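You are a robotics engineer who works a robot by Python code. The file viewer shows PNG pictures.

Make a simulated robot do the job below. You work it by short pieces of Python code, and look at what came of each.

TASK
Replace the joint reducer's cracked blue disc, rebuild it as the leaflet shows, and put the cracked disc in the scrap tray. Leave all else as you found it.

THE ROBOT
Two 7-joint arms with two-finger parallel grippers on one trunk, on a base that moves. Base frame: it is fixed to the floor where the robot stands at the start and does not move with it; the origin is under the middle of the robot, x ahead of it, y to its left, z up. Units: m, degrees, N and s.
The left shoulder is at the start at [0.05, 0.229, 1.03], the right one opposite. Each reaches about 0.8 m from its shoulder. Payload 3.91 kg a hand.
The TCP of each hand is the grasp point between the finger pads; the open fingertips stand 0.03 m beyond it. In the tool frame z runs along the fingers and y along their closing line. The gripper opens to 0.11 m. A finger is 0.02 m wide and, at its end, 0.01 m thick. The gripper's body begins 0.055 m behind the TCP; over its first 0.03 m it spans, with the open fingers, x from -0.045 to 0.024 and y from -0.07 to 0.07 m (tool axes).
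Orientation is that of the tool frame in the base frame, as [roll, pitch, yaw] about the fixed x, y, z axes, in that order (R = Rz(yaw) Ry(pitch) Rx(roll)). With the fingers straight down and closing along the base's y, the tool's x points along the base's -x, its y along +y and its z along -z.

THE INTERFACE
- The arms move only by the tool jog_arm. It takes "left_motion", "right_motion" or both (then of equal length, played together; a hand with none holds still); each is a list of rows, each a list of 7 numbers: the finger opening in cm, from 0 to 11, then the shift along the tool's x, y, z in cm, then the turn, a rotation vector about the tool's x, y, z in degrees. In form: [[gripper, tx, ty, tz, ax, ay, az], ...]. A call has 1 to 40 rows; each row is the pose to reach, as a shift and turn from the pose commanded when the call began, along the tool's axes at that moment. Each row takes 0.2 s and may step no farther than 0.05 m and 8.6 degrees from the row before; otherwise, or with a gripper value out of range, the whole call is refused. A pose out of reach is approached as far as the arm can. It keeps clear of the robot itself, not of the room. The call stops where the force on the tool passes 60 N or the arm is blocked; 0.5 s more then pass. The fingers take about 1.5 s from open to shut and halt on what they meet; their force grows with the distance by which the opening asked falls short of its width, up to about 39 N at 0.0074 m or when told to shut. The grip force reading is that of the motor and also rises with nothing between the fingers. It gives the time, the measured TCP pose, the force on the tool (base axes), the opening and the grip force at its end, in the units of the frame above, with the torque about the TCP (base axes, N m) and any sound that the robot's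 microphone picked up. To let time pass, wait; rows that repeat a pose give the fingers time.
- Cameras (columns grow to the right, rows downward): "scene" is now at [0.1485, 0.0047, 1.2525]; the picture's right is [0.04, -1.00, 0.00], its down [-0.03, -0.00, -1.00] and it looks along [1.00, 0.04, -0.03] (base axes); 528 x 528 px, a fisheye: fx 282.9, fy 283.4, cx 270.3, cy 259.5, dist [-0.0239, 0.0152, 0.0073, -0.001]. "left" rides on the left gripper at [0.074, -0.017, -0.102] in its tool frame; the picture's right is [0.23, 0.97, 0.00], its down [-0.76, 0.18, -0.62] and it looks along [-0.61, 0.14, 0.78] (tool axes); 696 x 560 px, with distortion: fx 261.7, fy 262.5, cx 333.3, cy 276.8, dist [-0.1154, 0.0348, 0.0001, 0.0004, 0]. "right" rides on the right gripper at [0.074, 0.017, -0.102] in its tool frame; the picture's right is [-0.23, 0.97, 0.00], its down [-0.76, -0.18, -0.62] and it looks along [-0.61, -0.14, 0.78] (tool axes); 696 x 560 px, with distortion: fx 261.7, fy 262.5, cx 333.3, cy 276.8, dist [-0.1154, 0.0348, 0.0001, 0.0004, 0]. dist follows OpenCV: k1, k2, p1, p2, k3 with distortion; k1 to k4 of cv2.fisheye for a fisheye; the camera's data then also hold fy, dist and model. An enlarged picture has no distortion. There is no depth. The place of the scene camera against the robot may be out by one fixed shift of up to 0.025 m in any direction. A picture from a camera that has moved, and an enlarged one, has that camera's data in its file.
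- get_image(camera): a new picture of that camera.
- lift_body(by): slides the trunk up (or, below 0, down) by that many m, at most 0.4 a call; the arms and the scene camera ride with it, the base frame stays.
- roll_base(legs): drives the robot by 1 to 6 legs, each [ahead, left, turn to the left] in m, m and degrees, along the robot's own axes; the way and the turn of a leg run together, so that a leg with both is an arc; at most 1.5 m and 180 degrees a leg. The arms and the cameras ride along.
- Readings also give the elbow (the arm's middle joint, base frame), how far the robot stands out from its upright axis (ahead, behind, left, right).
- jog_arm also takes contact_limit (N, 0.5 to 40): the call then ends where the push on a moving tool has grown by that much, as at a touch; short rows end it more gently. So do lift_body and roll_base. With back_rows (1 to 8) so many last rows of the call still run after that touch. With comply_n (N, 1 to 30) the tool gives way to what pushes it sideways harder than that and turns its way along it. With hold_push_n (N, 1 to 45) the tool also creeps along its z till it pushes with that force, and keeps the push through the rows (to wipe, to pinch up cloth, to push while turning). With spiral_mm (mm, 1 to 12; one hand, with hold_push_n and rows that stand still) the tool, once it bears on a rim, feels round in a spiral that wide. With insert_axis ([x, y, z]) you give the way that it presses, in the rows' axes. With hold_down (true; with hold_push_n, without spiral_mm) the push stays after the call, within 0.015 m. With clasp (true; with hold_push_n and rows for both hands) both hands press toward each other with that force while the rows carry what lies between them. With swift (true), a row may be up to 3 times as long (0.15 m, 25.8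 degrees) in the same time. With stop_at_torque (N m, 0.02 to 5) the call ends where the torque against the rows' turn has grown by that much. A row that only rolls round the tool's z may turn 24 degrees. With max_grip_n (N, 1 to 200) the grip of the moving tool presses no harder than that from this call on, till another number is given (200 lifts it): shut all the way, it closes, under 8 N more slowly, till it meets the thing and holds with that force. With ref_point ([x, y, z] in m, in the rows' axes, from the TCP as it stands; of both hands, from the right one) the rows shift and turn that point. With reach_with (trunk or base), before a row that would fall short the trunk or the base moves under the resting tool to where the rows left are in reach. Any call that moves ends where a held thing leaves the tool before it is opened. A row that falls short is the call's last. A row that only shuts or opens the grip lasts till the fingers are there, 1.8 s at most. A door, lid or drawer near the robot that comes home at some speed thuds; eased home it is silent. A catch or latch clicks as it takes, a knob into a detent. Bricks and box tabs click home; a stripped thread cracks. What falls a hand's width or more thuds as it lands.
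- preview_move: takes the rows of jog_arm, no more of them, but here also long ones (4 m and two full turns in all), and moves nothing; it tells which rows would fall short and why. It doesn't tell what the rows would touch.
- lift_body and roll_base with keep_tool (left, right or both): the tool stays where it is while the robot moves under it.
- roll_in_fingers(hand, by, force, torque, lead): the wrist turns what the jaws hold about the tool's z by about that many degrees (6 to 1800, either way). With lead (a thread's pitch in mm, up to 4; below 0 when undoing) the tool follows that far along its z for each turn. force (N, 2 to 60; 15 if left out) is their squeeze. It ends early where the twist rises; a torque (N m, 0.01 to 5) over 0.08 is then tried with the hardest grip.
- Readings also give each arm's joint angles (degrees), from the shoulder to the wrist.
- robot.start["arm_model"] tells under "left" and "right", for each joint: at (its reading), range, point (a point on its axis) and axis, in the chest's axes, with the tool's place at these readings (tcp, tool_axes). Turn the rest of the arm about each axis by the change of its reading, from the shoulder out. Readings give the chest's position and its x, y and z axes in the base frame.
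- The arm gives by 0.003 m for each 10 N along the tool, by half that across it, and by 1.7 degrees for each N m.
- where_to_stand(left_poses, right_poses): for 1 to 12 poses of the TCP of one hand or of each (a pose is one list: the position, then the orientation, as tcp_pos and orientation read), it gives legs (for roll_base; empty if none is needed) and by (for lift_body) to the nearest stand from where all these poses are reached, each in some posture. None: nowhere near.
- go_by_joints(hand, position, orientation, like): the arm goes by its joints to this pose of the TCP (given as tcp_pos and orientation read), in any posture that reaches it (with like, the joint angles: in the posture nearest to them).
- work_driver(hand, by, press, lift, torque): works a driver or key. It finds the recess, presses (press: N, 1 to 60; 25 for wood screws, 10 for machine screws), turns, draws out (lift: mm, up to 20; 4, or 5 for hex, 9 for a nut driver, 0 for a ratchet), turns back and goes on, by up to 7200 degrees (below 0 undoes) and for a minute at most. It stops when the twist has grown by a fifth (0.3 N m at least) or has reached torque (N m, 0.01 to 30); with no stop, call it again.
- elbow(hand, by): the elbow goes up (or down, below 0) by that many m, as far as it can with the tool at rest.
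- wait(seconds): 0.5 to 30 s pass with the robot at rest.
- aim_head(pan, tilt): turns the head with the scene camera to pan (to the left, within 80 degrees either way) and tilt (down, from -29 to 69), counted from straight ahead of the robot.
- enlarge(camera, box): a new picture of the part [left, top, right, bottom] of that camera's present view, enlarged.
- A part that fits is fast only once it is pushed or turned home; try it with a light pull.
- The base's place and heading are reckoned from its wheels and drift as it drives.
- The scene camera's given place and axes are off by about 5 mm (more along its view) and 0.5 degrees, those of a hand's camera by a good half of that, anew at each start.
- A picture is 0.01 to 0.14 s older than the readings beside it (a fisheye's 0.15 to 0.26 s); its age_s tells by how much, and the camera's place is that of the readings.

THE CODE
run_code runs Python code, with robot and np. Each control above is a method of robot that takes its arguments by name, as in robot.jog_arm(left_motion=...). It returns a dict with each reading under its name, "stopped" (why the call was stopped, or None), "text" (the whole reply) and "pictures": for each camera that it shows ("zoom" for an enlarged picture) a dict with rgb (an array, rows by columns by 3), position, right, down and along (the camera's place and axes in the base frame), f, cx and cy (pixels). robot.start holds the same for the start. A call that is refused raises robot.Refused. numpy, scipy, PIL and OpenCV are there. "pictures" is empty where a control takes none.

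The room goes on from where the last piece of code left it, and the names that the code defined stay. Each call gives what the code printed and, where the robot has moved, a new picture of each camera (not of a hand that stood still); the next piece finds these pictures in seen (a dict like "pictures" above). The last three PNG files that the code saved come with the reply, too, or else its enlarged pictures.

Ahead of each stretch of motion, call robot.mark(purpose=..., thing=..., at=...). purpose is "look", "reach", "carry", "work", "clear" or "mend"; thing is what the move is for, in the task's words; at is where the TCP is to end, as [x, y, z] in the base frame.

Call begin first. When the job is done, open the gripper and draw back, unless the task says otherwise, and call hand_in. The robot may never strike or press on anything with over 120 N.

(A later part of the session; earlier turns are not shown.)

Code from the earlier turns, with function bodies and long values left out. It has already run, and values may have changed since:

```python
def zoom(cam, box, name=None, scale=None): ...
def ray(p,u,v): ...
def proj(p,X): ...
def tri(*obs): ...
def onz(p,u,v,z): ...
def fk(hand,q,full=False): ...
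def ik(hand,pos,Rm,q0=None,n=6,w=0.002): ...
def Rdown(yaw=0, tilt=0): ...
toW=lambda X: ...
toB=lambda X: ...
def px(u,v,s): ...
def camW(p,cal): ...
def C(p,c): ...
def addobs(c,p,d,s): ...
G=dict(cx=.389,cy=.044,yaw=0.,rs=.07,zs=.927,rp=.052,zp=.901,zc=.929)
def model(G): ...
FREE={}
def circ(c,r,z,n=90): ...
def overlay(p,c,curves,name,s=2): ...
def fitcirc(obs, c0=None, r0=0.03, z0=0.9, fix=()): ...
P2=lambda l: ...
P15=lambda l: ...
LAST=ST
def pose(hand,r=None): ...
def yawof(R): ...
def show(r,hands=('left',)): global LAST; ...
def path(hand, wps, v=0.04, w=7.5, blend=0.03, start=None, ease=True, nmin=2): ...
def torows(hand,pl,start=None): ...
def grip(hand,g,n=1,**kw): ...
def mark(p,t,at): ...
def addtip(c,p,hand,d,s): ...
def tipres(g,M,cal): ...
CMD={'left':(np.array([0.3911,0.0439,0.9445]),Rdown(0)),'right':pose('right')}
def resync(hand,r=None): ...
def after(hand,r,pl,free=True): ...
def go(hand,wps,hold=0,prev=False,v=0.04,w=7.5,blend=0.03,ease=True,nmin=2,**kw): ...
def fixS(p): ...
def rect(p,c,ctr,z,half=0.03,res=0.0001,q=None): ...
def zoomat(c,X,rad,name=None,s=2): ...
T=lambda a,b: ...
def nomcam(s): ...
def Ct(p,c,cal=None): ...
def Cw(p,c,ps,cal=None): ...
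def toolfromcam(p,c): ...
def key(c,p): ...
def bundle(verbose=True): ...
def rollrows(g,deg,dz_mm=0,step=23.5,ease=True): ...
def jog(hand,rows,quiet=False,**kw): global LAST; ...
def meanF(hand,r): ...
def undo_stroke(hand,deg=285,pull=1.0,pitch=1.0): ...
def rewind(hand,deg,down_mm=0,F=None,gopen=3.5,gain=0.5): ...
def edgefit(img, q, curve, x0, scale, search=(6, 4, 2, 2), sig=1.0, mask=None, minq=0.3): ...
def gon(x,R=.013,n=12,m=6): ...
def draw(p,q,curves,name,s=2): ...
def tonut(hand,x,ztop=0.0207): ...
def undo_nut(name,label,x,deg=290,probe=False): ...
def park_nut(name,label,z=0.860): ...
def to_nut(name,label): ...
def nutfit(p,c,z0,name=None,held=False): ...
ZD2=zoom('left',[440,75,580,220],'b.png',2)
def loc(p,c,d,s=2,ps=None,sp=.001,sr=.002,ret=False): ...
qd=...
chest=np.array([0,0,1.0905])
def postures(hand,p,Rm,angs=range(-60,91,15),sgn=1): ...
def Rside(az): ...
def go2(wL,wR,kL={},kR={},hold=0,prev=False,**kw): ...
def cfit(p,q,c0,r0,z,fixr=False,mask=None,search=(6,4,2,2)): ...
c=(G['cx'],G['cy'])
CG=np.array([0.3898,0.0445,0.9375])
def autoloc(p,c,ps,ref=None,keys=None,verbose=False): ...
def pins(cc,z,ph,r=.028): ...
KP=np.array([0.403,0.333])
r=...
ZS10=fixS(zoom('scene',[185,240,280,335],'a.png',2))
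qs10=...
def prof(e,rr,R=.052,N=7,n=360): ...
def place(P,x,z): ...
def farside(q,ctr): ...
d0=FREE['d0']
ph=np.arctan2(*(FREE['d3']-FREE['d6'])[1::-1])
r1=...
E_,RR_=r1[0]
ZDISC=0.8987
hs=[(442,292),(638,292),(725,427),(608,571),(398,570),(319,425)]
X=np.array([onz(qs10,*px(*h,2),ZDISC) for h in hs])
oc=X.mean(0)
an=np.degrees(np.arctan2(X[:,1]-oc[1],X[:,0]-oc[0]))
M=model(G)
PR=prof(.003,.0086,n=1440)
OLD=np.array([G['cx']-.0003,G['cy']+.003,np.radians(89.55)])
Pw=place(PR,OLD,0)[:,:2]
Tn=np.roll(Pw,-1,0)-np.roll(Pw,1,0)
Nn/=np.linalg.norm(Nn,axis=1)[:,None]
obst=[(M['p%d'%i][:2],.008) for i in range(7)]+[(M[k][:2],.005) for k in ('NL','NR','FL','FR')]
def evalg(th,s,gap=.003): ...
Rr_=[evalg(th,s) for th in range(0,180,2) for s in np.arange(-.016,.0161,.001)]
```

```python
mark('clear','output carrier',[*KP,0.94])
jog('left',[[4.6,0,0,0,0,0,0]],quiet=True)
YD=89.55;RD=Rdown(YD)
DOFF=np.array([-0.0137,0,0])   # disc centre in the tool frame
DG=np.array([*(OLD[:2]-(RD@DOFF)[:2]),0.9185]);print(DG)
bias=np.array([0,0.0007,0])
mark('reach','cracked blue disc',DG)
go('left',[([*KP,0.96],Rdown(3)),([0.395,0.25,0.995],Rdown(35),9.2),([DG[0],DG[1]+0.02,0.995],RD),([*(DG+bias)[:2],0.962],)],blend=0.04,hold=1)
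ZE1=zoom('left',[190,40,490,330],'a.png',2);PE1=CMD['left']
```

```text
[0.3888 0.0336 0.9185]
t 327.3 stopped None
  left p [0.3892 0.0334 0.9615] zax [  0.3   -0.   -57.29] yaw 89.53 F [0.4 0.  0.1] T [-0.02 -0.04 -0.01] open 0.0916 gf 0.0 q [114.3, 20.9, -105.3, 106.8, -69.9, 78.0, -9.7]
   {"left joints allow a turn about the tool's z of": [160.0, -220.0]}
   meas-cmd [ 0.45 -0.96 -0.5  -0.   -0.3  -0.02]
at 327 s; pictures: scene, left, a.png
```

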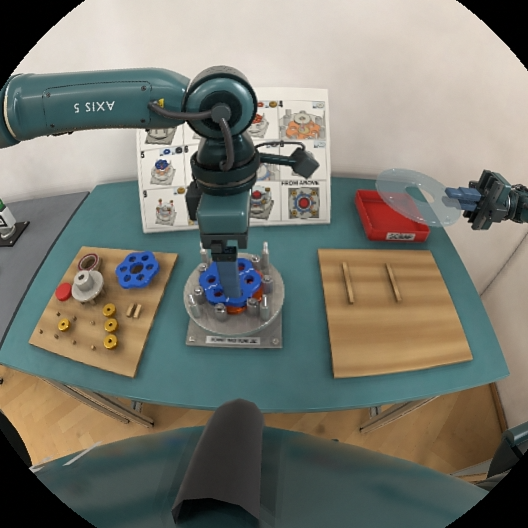

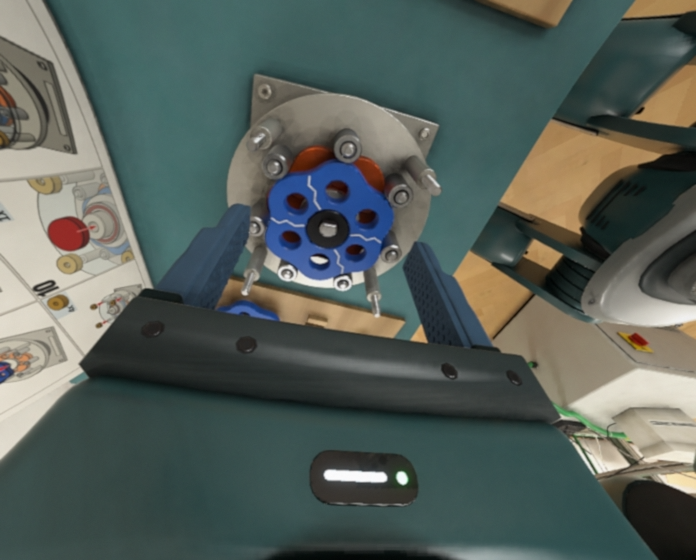

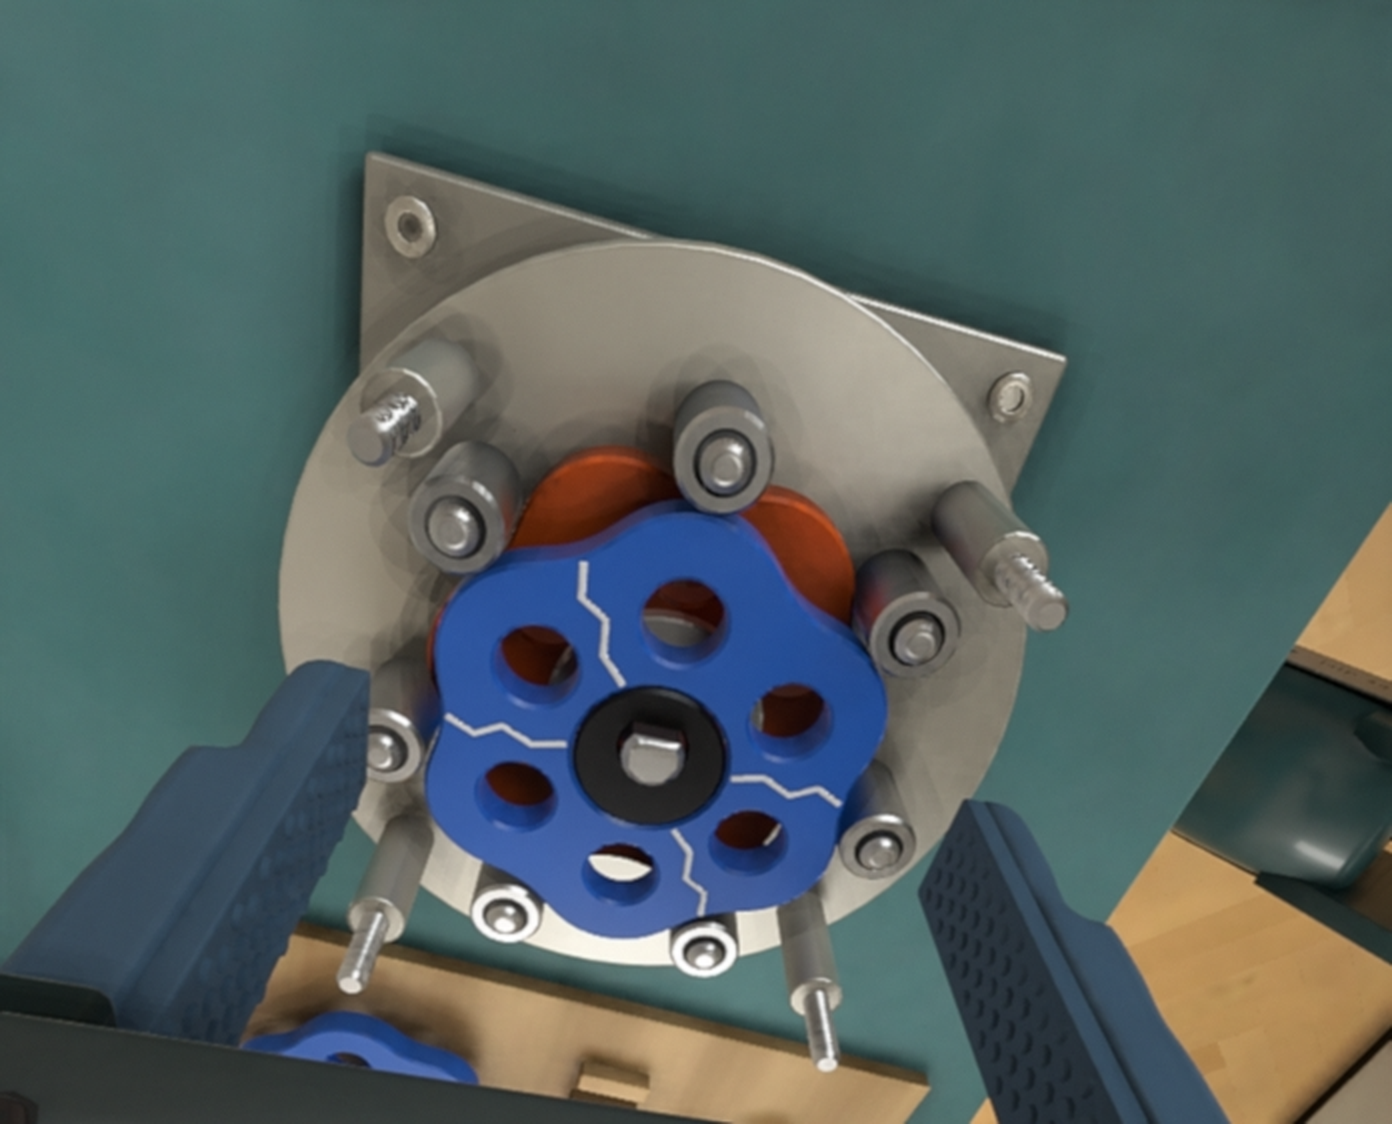

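```python
qe,pe=loc(ZE1,'left',dict(FR=(366,444),NR=(1051,614),FL=(350,986),NL=(826,1065),p0=(726,467),p1=(453,531),p2=(381,751),p3=(503,919),p4=(703,956),p5=(877,853),p6=(919,644),bFR=(410,226),bNR=(1011,397)),ps=PE1,ret=True)
print(pe[0]-PE1[0],yawof(pe[1]))
PR=prof(.003,.0086,n=240)
def discfit(p,q,x0,z,name=None,up=1,hide=None):
    # outline on the side away from the camera, hole rims on the side toward it
    cam=q['position'][:2];zz=z-up*.0006
    def curve(x):
        H=[circ(x[:2]+.028*np.array([np.cos(x[2]+i*np.pi/3),np.sin(x[2]+i*np.pi/3)]),.0076,zz,41)[:-1] for i in range(6)]
        return np.concatenate([place(PR,x,zz)]+H)
    def mask(X):
        t=np.roll(X,-1,0)-np.roll(X,1,0);L=np.linalg.norm(t[:,:2],axis=1);n=np.c_[t[:,1],-t[:,0]]/L[:,None];n[len(PR):]*=-1
        v=X[:,:2]-cam;v/=np.linalg.norm(v,axis=1)[:,None];m=((n*v).sum(1)>0.1)&(L<.004)
        if hide is not None: m&=~hide(X)
        return m
    r=edgefit(p['rgb'],q,curve,x0,[.001,.001,.02],mask=mask,search=(8,5,3,2))
    if name: X=curve(r[0]);draw(p,q,[X[mask(X)]],name)
    return r
od=discfit(ZE1,qe,OLD,ZDISC,'a.png');print(od,np.degrees(od[0][2]),od[0][:2]-c)
cam=cfit(ZE1,qe,OLD[:2],.0148,ZDISC-.0003);print('cam',cam)
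print('pins',[onz(qe,*px(*uv,2),G['zp'])[:2]-M[k][:2] for k,uv in dict(p0=(726,467),p3=(503,919),p4=(703,956)).items()])
```

```text
loc [-0.25  0.26 -0.22] [ 0.13 -0.01  0.08] maxres 1.3
[-0.0003  0.0003 -0.0002] 89.62539612929318
(array([0.3891, 0.0479, 1.5621]), 0.26, 240) 89.5005532319441 [-0.0001  0.0036]
cam (array([0.3888, 0.0476, 0.0156]), 0.26, 116)
pins [array([-0.0002,  0.0002]), array([ 0.0003, -0.0003]), array([ 0.0003, -0.0001])]
at 327 s; pictures: a.png
```

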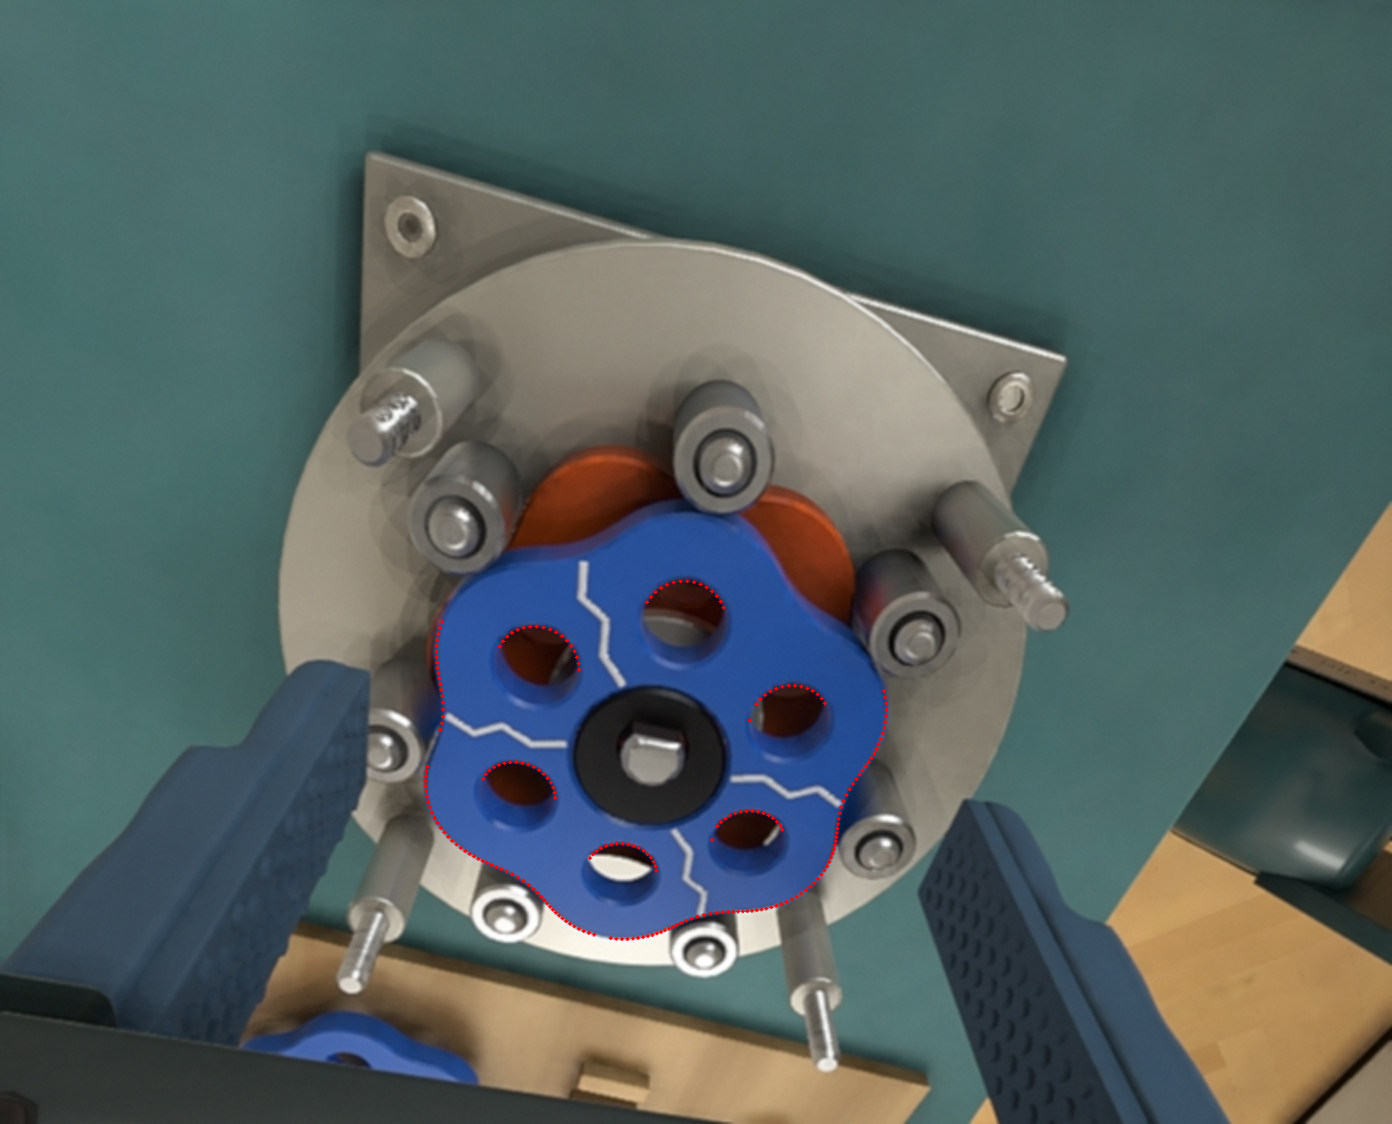

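```python
DG=np.array([0.3893,0.0334,0.9187])
r=go('left',[([*DG[:2],0.935],),(DG,)],v=0.008,contact_limit=5,hold=1)
if not r['stopped']:
    jog('left',[[0,0,0,0,0,0,0]]*3,max_grip_n=30)
    ZE2=zoom('left',[170,60,510,330],'a.png',2);PE2=CMD['left']
    mark('carry','cracked blue disc',DG+[0,0,.02])
    go('left',[(DG+[0,0,.02],)],v=0.003,contact_limit=8,hold=2)
    ZE3=zoom('left',[170,60,510,330],'b.png',2);PE3=CMD['left']
    ZR10=zoom('right',[335,120,445,220],'c.png',2)
```

```text
t 329.8 stopped None
  left p [0.3899 0.0339 0.9184] zax [  0.3   -0.1  -57.29] yaw 89.53 F [ 0.  -0.4 -0.2] T [ 0.    0.02 -0.01] open 0.0916 gf 0.0 q [110.0, 20.1, -108.5, 107.7, -75.1, 73.9, -8.0]
   {"left joints allow a turn about the tool's z of": [160.0, -210.0]}
   meas-cmd [ 0.6   0.52 -0.3  -0.1  -0.3  -0.02]
t 331.0 stopped None
  left p [0.3901 0.0339 0.9183] zax [  0.3   -0.1  -57.29] yaw 89.53 F [-0.1  0.2  0. ] T [ 0.01  0.02 -0.01] open 0.0842 gf 26.3 q [110.0, 20.1, -108.4, 107.6, -75.1, 73.9, -8.1]
   {'left_mean force': [-0.31, 0.23, 0.27], 'right_mean force': [-0.1, -0.13, -1.43], "left joints allow a turn about the tool's z of": [160.0, -210.0]}
   meas-cmd [ 0.79  0.47 -0.4  -0.1  -0.3  -0.02]
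t 333.4 stopped None
  left p [0.3891 0.0337 0.9395] zax [  0.3   -0.1  -57.29] yaw 89.53 F [-0.8  0.4  0.3] T [-0.02  0.05 -0.02] open 0.0842 gf 26.7 q [111.8, 20.7, -106.6, 107.5, -72.8, 76.1, -8.7]
   {'left_mean force': [0.01, 0.5, -0.58], 'right_mean force': [-0.34, 0.11, -1.65], "left joints allow a turn about the tool's z of": [160.0, -210.0]}
   meas-cmd [-0.17  0.3   0.8  -0.1  -0.3  -0.02]
at 333 s; pictures: scene, left, a.png, b.png, c.png
```

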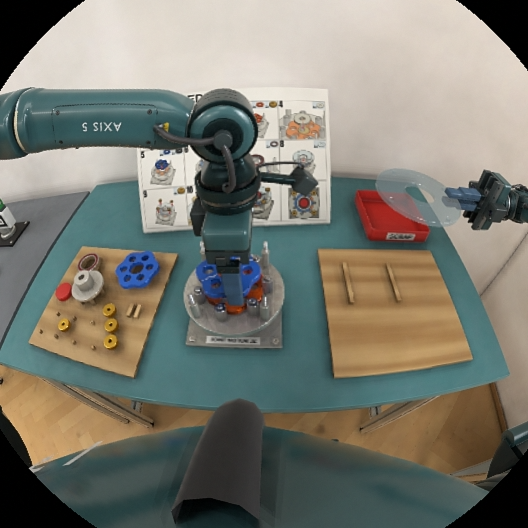

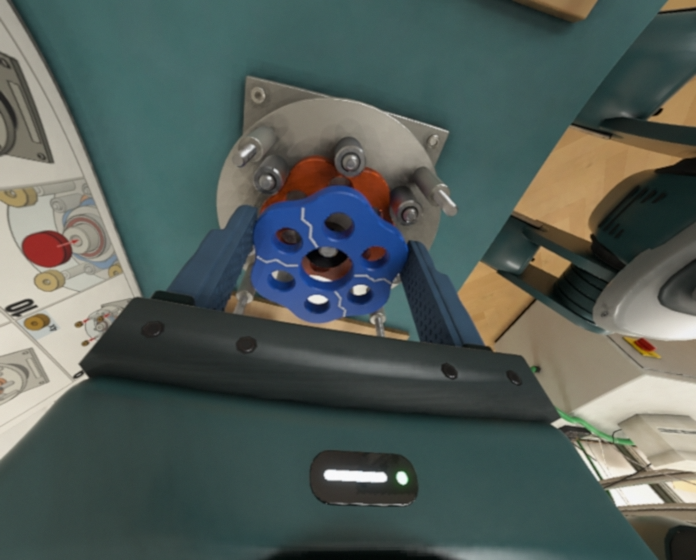

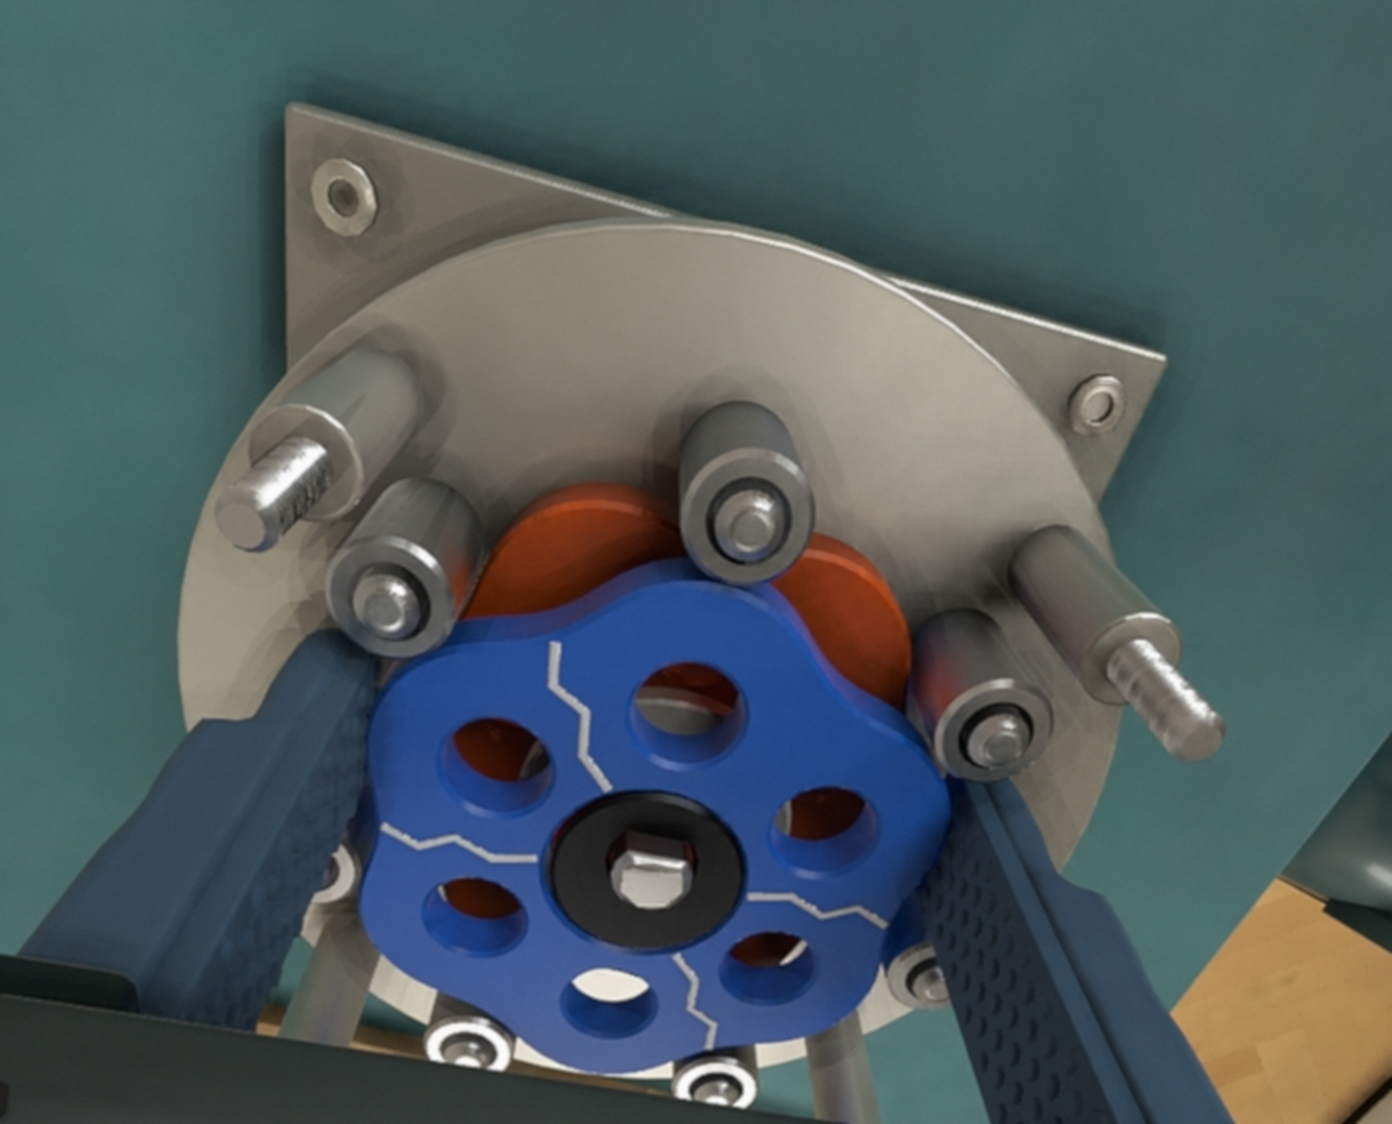

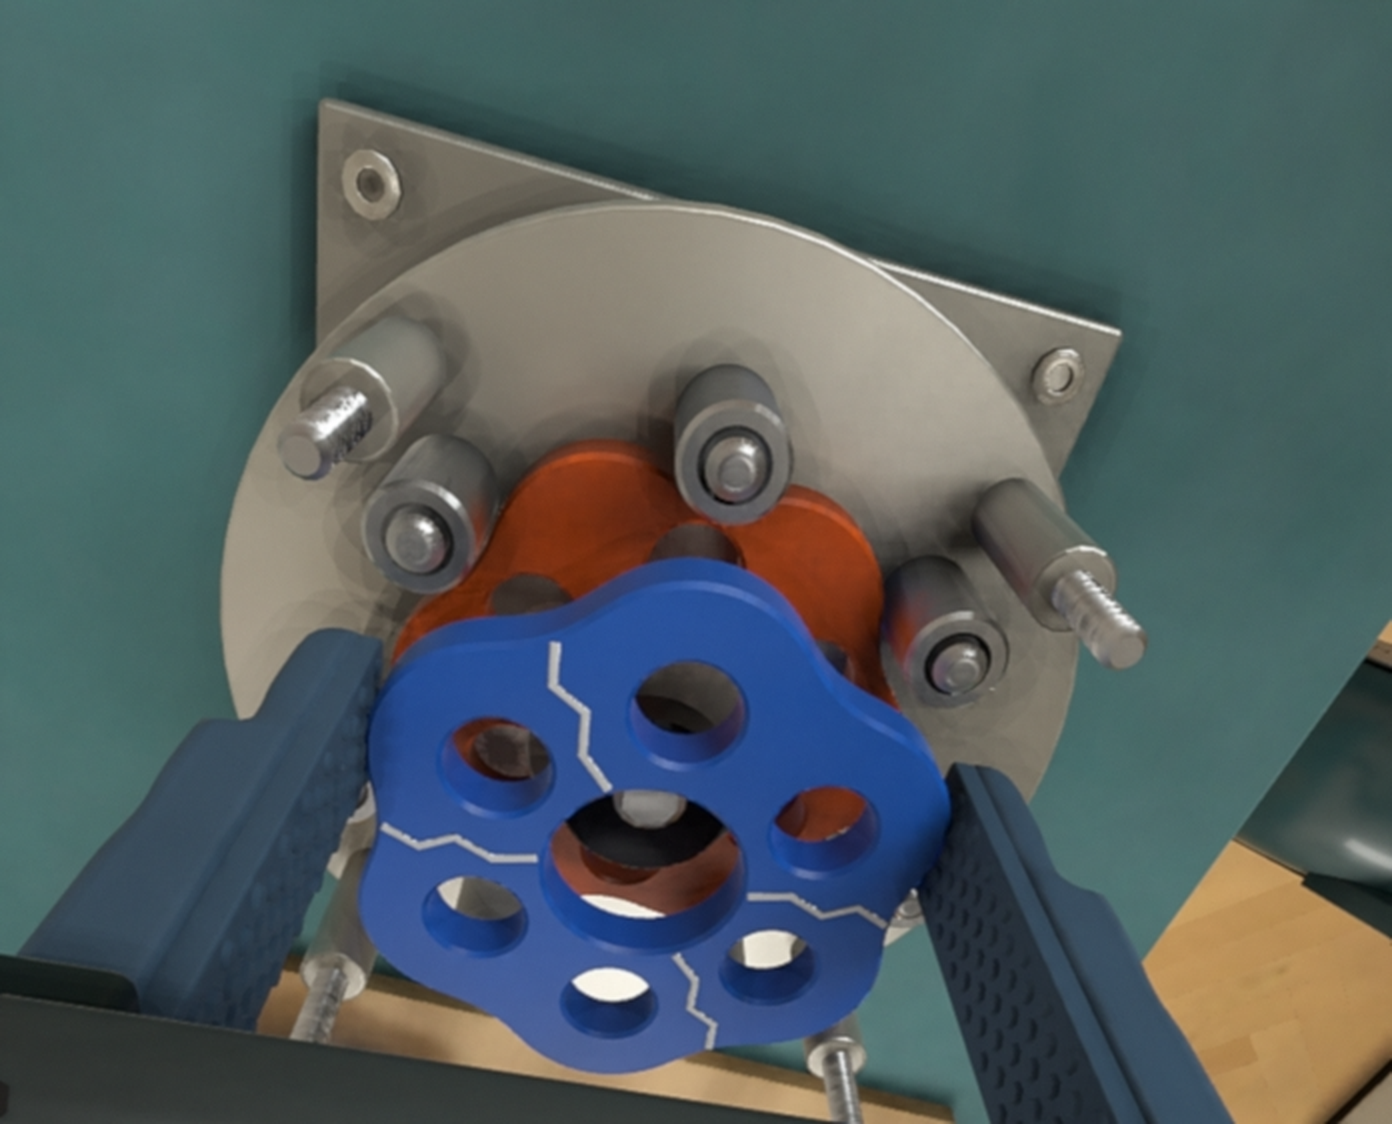

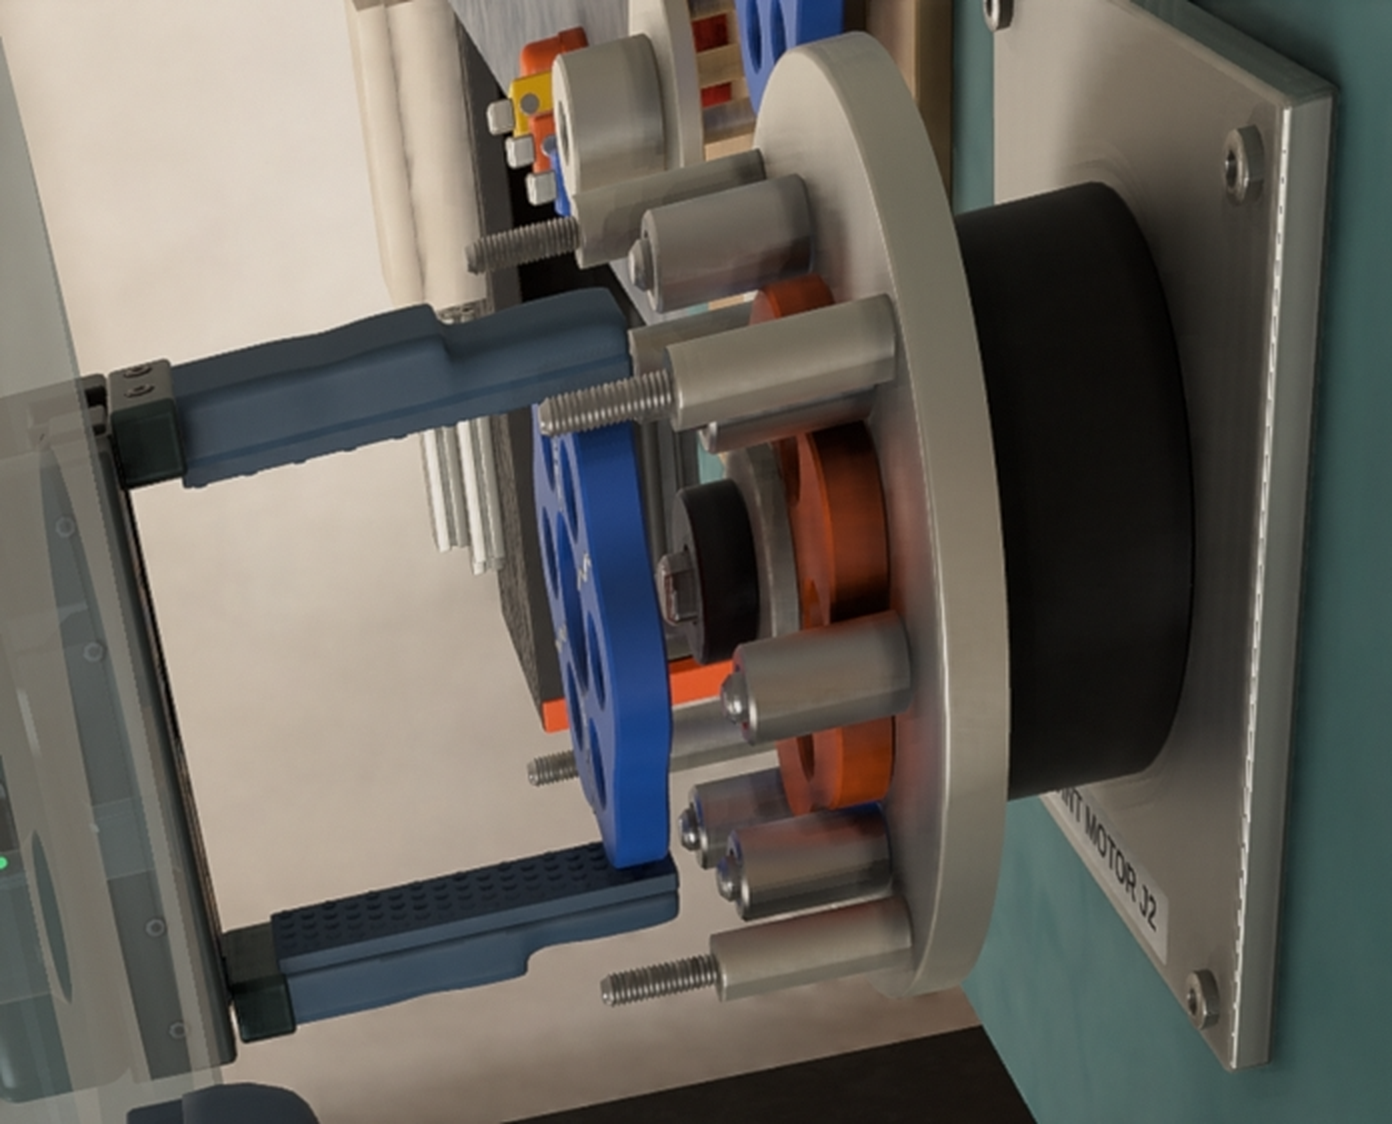

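```python
qt=Ct(ZE3,'left');hide=lambda X:(np.abs(X[:,1])>.038)&(X[:,0]>-.03)
ODT=discfit(ZE3,qt,np.array([-0.0139,0,0]),0.0197,'c.png',up=-1,hide=hide);print('old disc in tool',ODT,np.degrees(ODT[0][2]))
OP=np.array([0.315,-0.175])
mark('carry','cracked blue disc',[*OP,0.857])
wps=[([*DG[:2],0.985],),([0.325,-0.10,0.98],Rdown(90)),([*OP,0.95],),([*OP,0.864],)]
go('left',wps,prev=True)
print(ik('left',np.array([*OP,0.857])-chest,Rdown(90),LAST['left_joint angles'],n=1))
```

```text
old disc in tool (array([-0.0157,  0.0002, -0.0059]), 0.54, 162) -0.33703397868507745
11 every row is in reach
(array([ 90.299 , -16.5804, -98.1902,  82.4917, -88.6342,  81.8236,
         8.9542]), np.float64(1.8158828642934077e-05), np.float64(0.0064858331781464055))
at 333 s; pictures: scene, c.png
```

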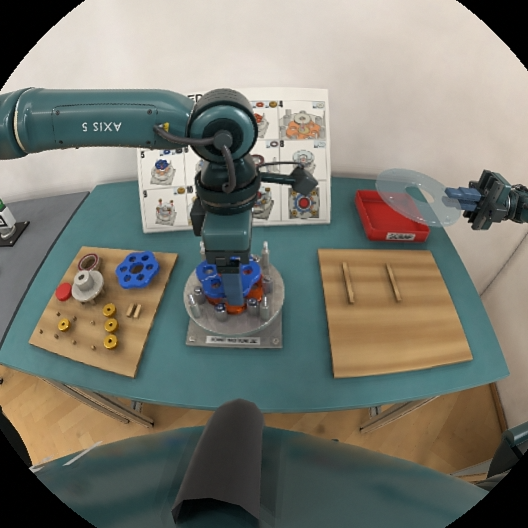

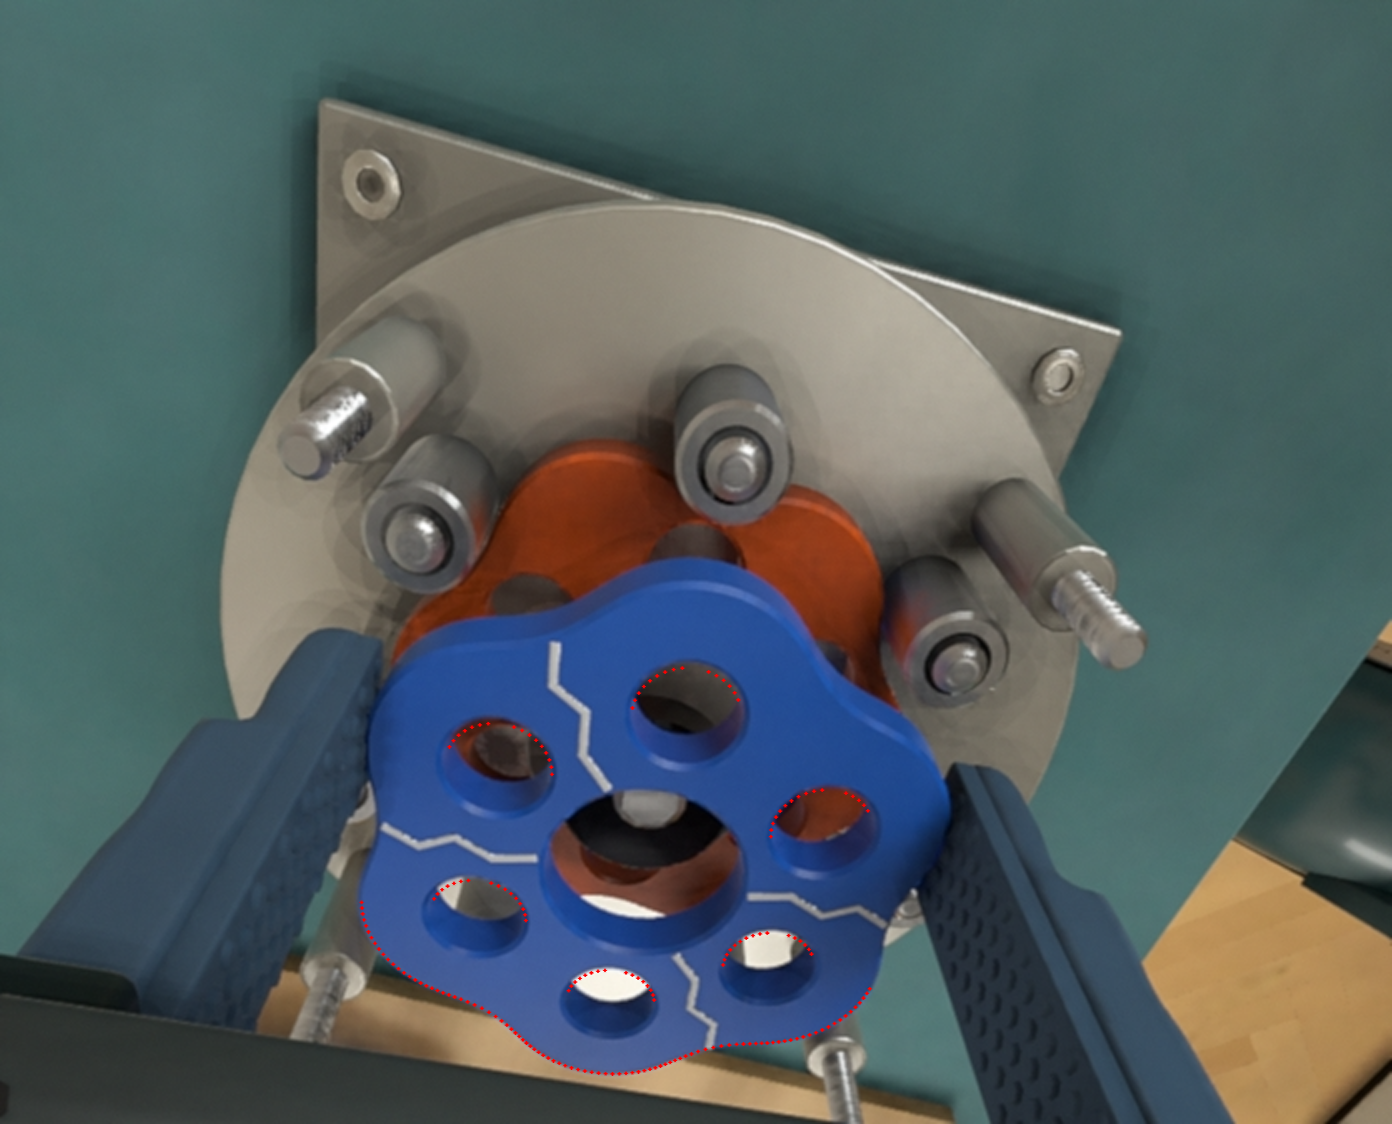

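```python
go('left',wps,blend=0.04)
r=go('left',[([*OP,0.8573],)],v=0.003,hold=2)
if meanF('left',r)[2]<0.0: r=go('left',[([*OP,0.856],)],v=0.003,hold=2)
print(toW(LAST['left_elbow']))
```

```text
t 336.0 stopped None
  left p [ 0.3148 -0.1779  0.8636] zax [  0.1   0.1 -57.3] yaw 89.93 F [ 0.3  0.4 -1.1] T [ 0.01  0.02 -0.04] open 0.0842 gf 26.6 q [105.1, -20.1, -109.2, 82.1, -71.5, 68.7, 6.4]
   {"left joints allow a turn about the tool's z of": [180.0, -170.0]}
   meas-cmd [-0.16 -2.86 -0.4   0.1  -0.1  -0.07]
t 337.4 stopped None
  left p [ 0.3155 -0.1757  0.8569] zax [  0.    0.  -57.3] yaw 90.03 F [ 0.4 -0.6  1.9] T [-0.04  0.05  0.01] open 0.0842 gf 26.4 q [104.5, -20.1, -109.8, 82.2, -72.0, 68.0, 6.5]
   {'left_mean force': [0.5, -0.95, 1.29], 'right_mean force': [-0.28, 0.22, -1.6], "left joints allow a turn about the tool's z of": [180.0, -170.0]}
   meas-cmd [ 0.49 -0.65 -0.4   0.   -0.    0.03]
[0.3284 0.105  1.1546]
at 337 s; pictures: scene, left
```

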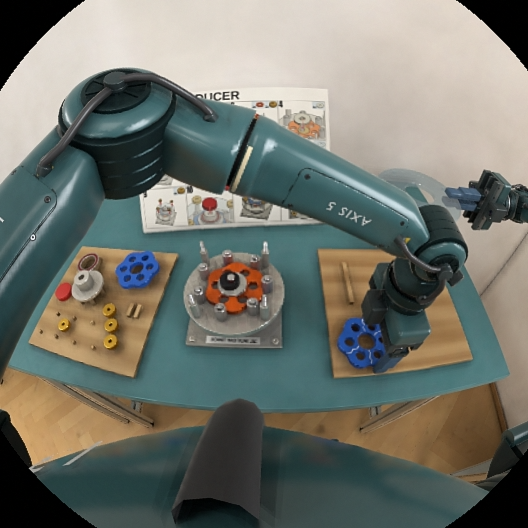

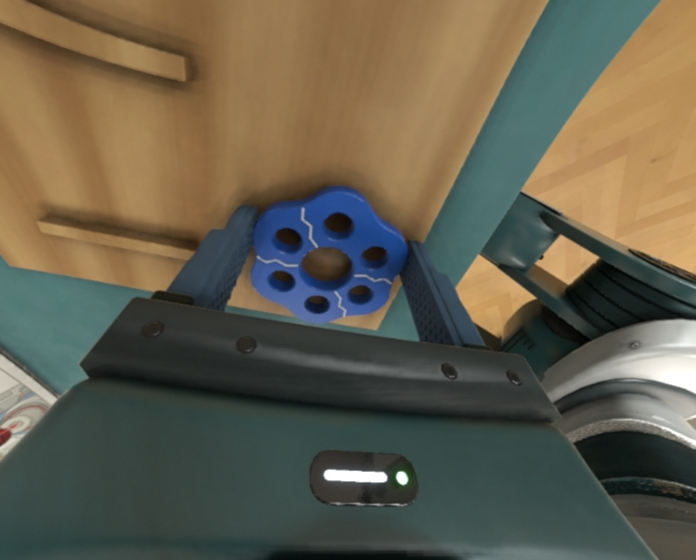

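```python
mark('clear','cracked blue disc',[*OP,0.90])
jog('left',[[9.4,0,0,0,0,0,0]],quiet=True)
RN=Rdown(96.35);DOFF=np.array([-0.0142,0,0]);NG=np.array([*(np.array([0.4555,0.2415])-(RN@DOFF)[:2]),0.865]);print(NG)
mark('reach','new blue disc',NG)
go('left',[([*OP,0.985],),([NG[0]-0.01,NG[1]-0.02,0.99],RN),([*NG[:2],0.905],)],blend=0.05,hold=1)
ZN1=zoom('left',[210,110,460,320],'a.png',2);PN1=CMD['left']
ZS11=fixS(zoom('scene',[185,240,280,335],'b.png',2))
```

```text
[0.4571 0.2274 0.865 ]
t 341.8 stopped None
  left p [0.4583 0.2258 0.9054] zax [ -0.21   0.08 -57.3 ] yaw 96.03 F [0.4 0.  0.2] T [-0.01  0.03  0.02] open 0.0942 gf 0.1 q [109.2, 47.8, -114.2, 103.8, -79.7, 77.8, -31.8]
   {"left joints allow a turn about the tool's z of": [140.0, -210.0]}
   meas-cmd [ 1.23 -1.57  0.4   0.08  0.21 -0.32]
at 342 s; pictures: scene, left, a.png, b.png
```

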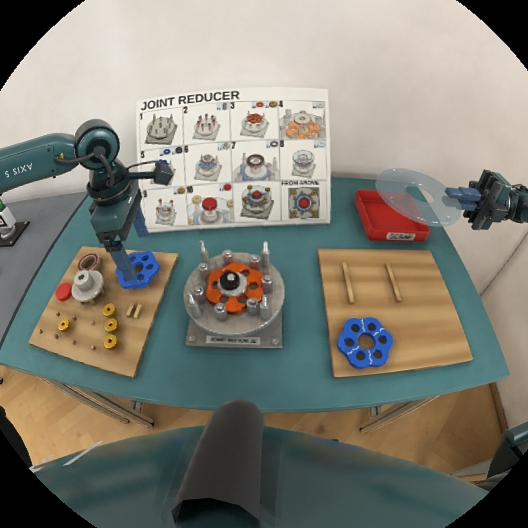

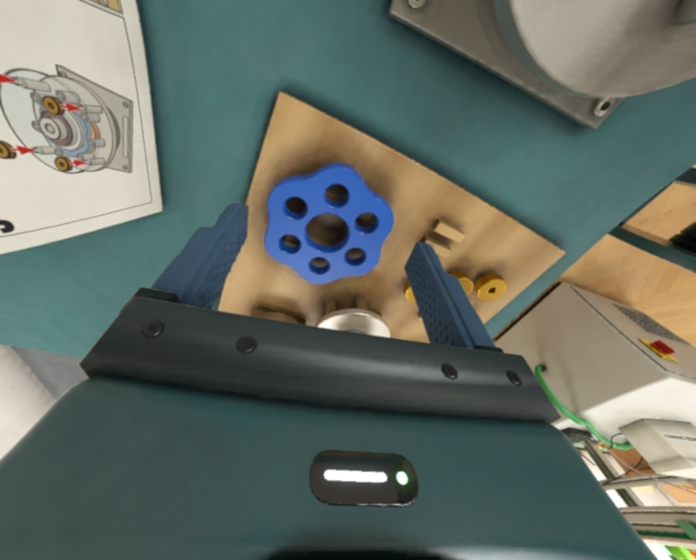

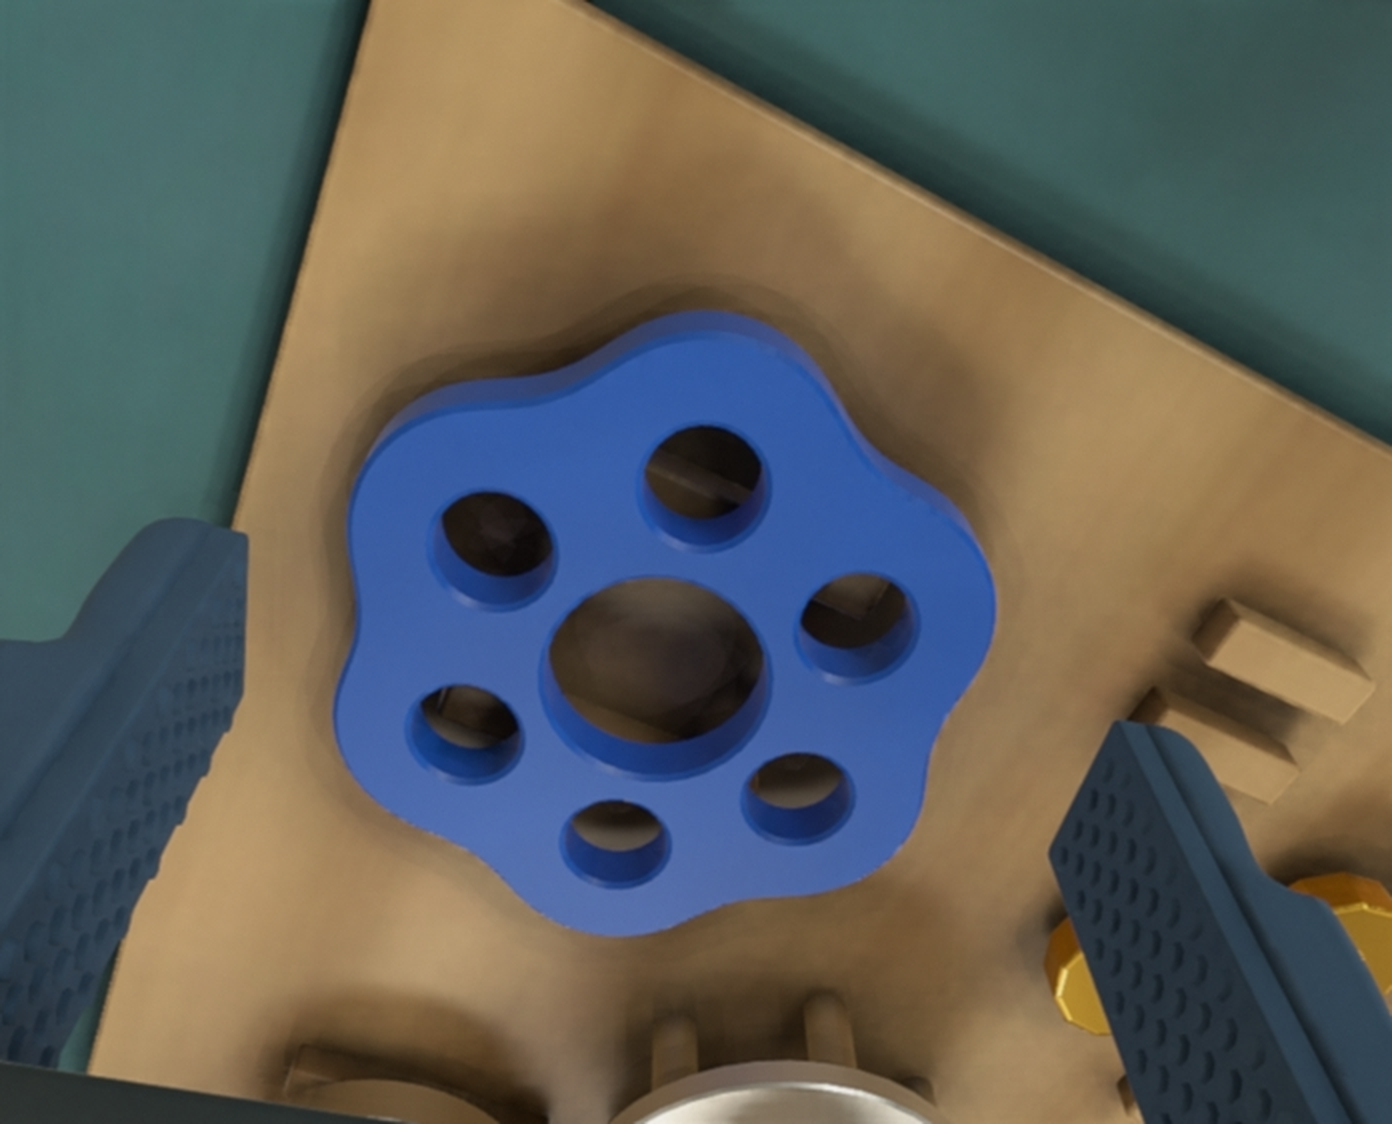

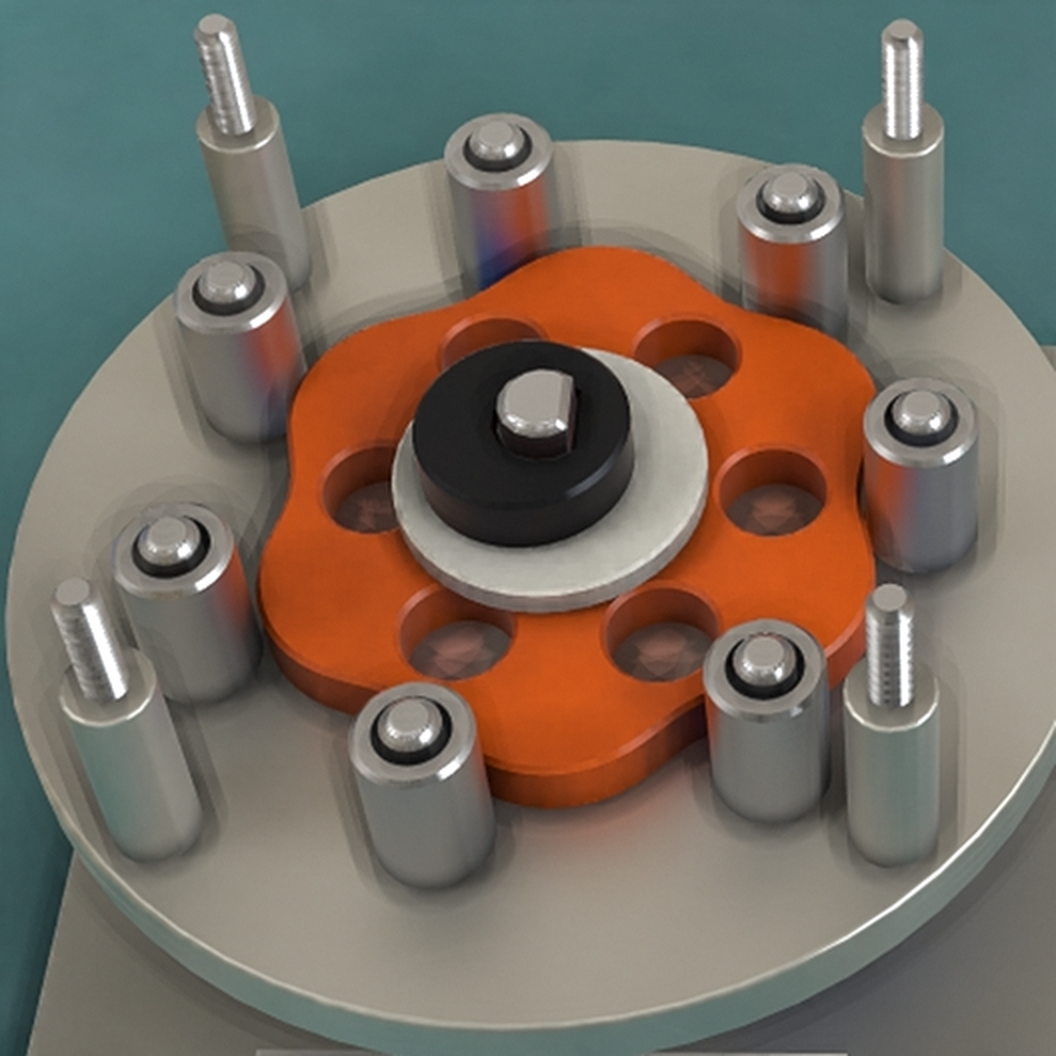

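```python
def discfitz(p,q,x0,name=None,hide=None,tilt=False):
    # tool frame; x = cx,cy,angle,ztop(,tilt about y)
    cam=q['position'][:2]
    def curve(x):
        H=[circ(.028*np.array([np.cos(i*np.pi/3),np.sin(i*np.pi/3)]),.0076,0,41)[:-1,:2] for i in range(6)]
        X=place(np.concatenate([PR]+H),x,x[3]+.0006)
        if tilt: X[:,2]+=x[4]*(X[:,0]-x[0])
        return X
    def mask(X):
        t=np.roll(X,-1,0)-np.roll(X,1,0);L=np.linalg.norm(t[:,:2],axis=1);n=np.c_[t[:,1],-t[:,0]]/L[:,None];n[len(PR):]*=-1
        v=X[:,:2]-cam;v/=np.linalg.norm(v,axis=1)[:,None];m=((n*v).sum(1)>-0.05)&(L<.004)
        if hide is not None: m&=~hide(X)
        return m
    r=edgefit(p['rgb'],q,curve,list(x0)+([0.] if tilt else []),[.001,.001,.02,.001]+([.02] if tilt else []),mask=mask,search=(10,6,3,2))
    if name: X=curve(r[0]);draw(p,q,[X[mask(X)]],name)
    x=r[0];print('disc xy',(x[:2]*1000).round(2),'ang %.2f'%np.degrees(x[2]),'z %.2f'%(x[3]*1000),'tilt %.2f'%np.degrees(x[4]) if tilt else '',r[1:]);return x
ODT=discfitz(ZE3,Ct(ZE3,'left'),[-.015,0,0,.019],'a.png',hide);discfitz(ZE2,Ct(ZE2,'left'),[-.015,0,0,.019],None,hide)
xo=discfitz(ZE1,Ct(ZE1,'left'),[-.0133,0,0,.063])
xn=discfitz(ZN1,Ct(ZN1,'left'),[-.015,0,0,.060],'b.png')
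```

```text
disc xy [-14.12  -0.11] ang -0.07 z 18.27  (0.26, 186)
disc xy [-14.39  -0.05] ang -0.13 z 18.53  (0.25, 179)
disc xy [-12.77  -0.51] ang 0.09 z 62.50  (0.25, 251)
disc xy [-14.    -0.51] ang -0.20 z 59.31  (0.25, 260)
at 342 s; pictures: a.png, b.png
```

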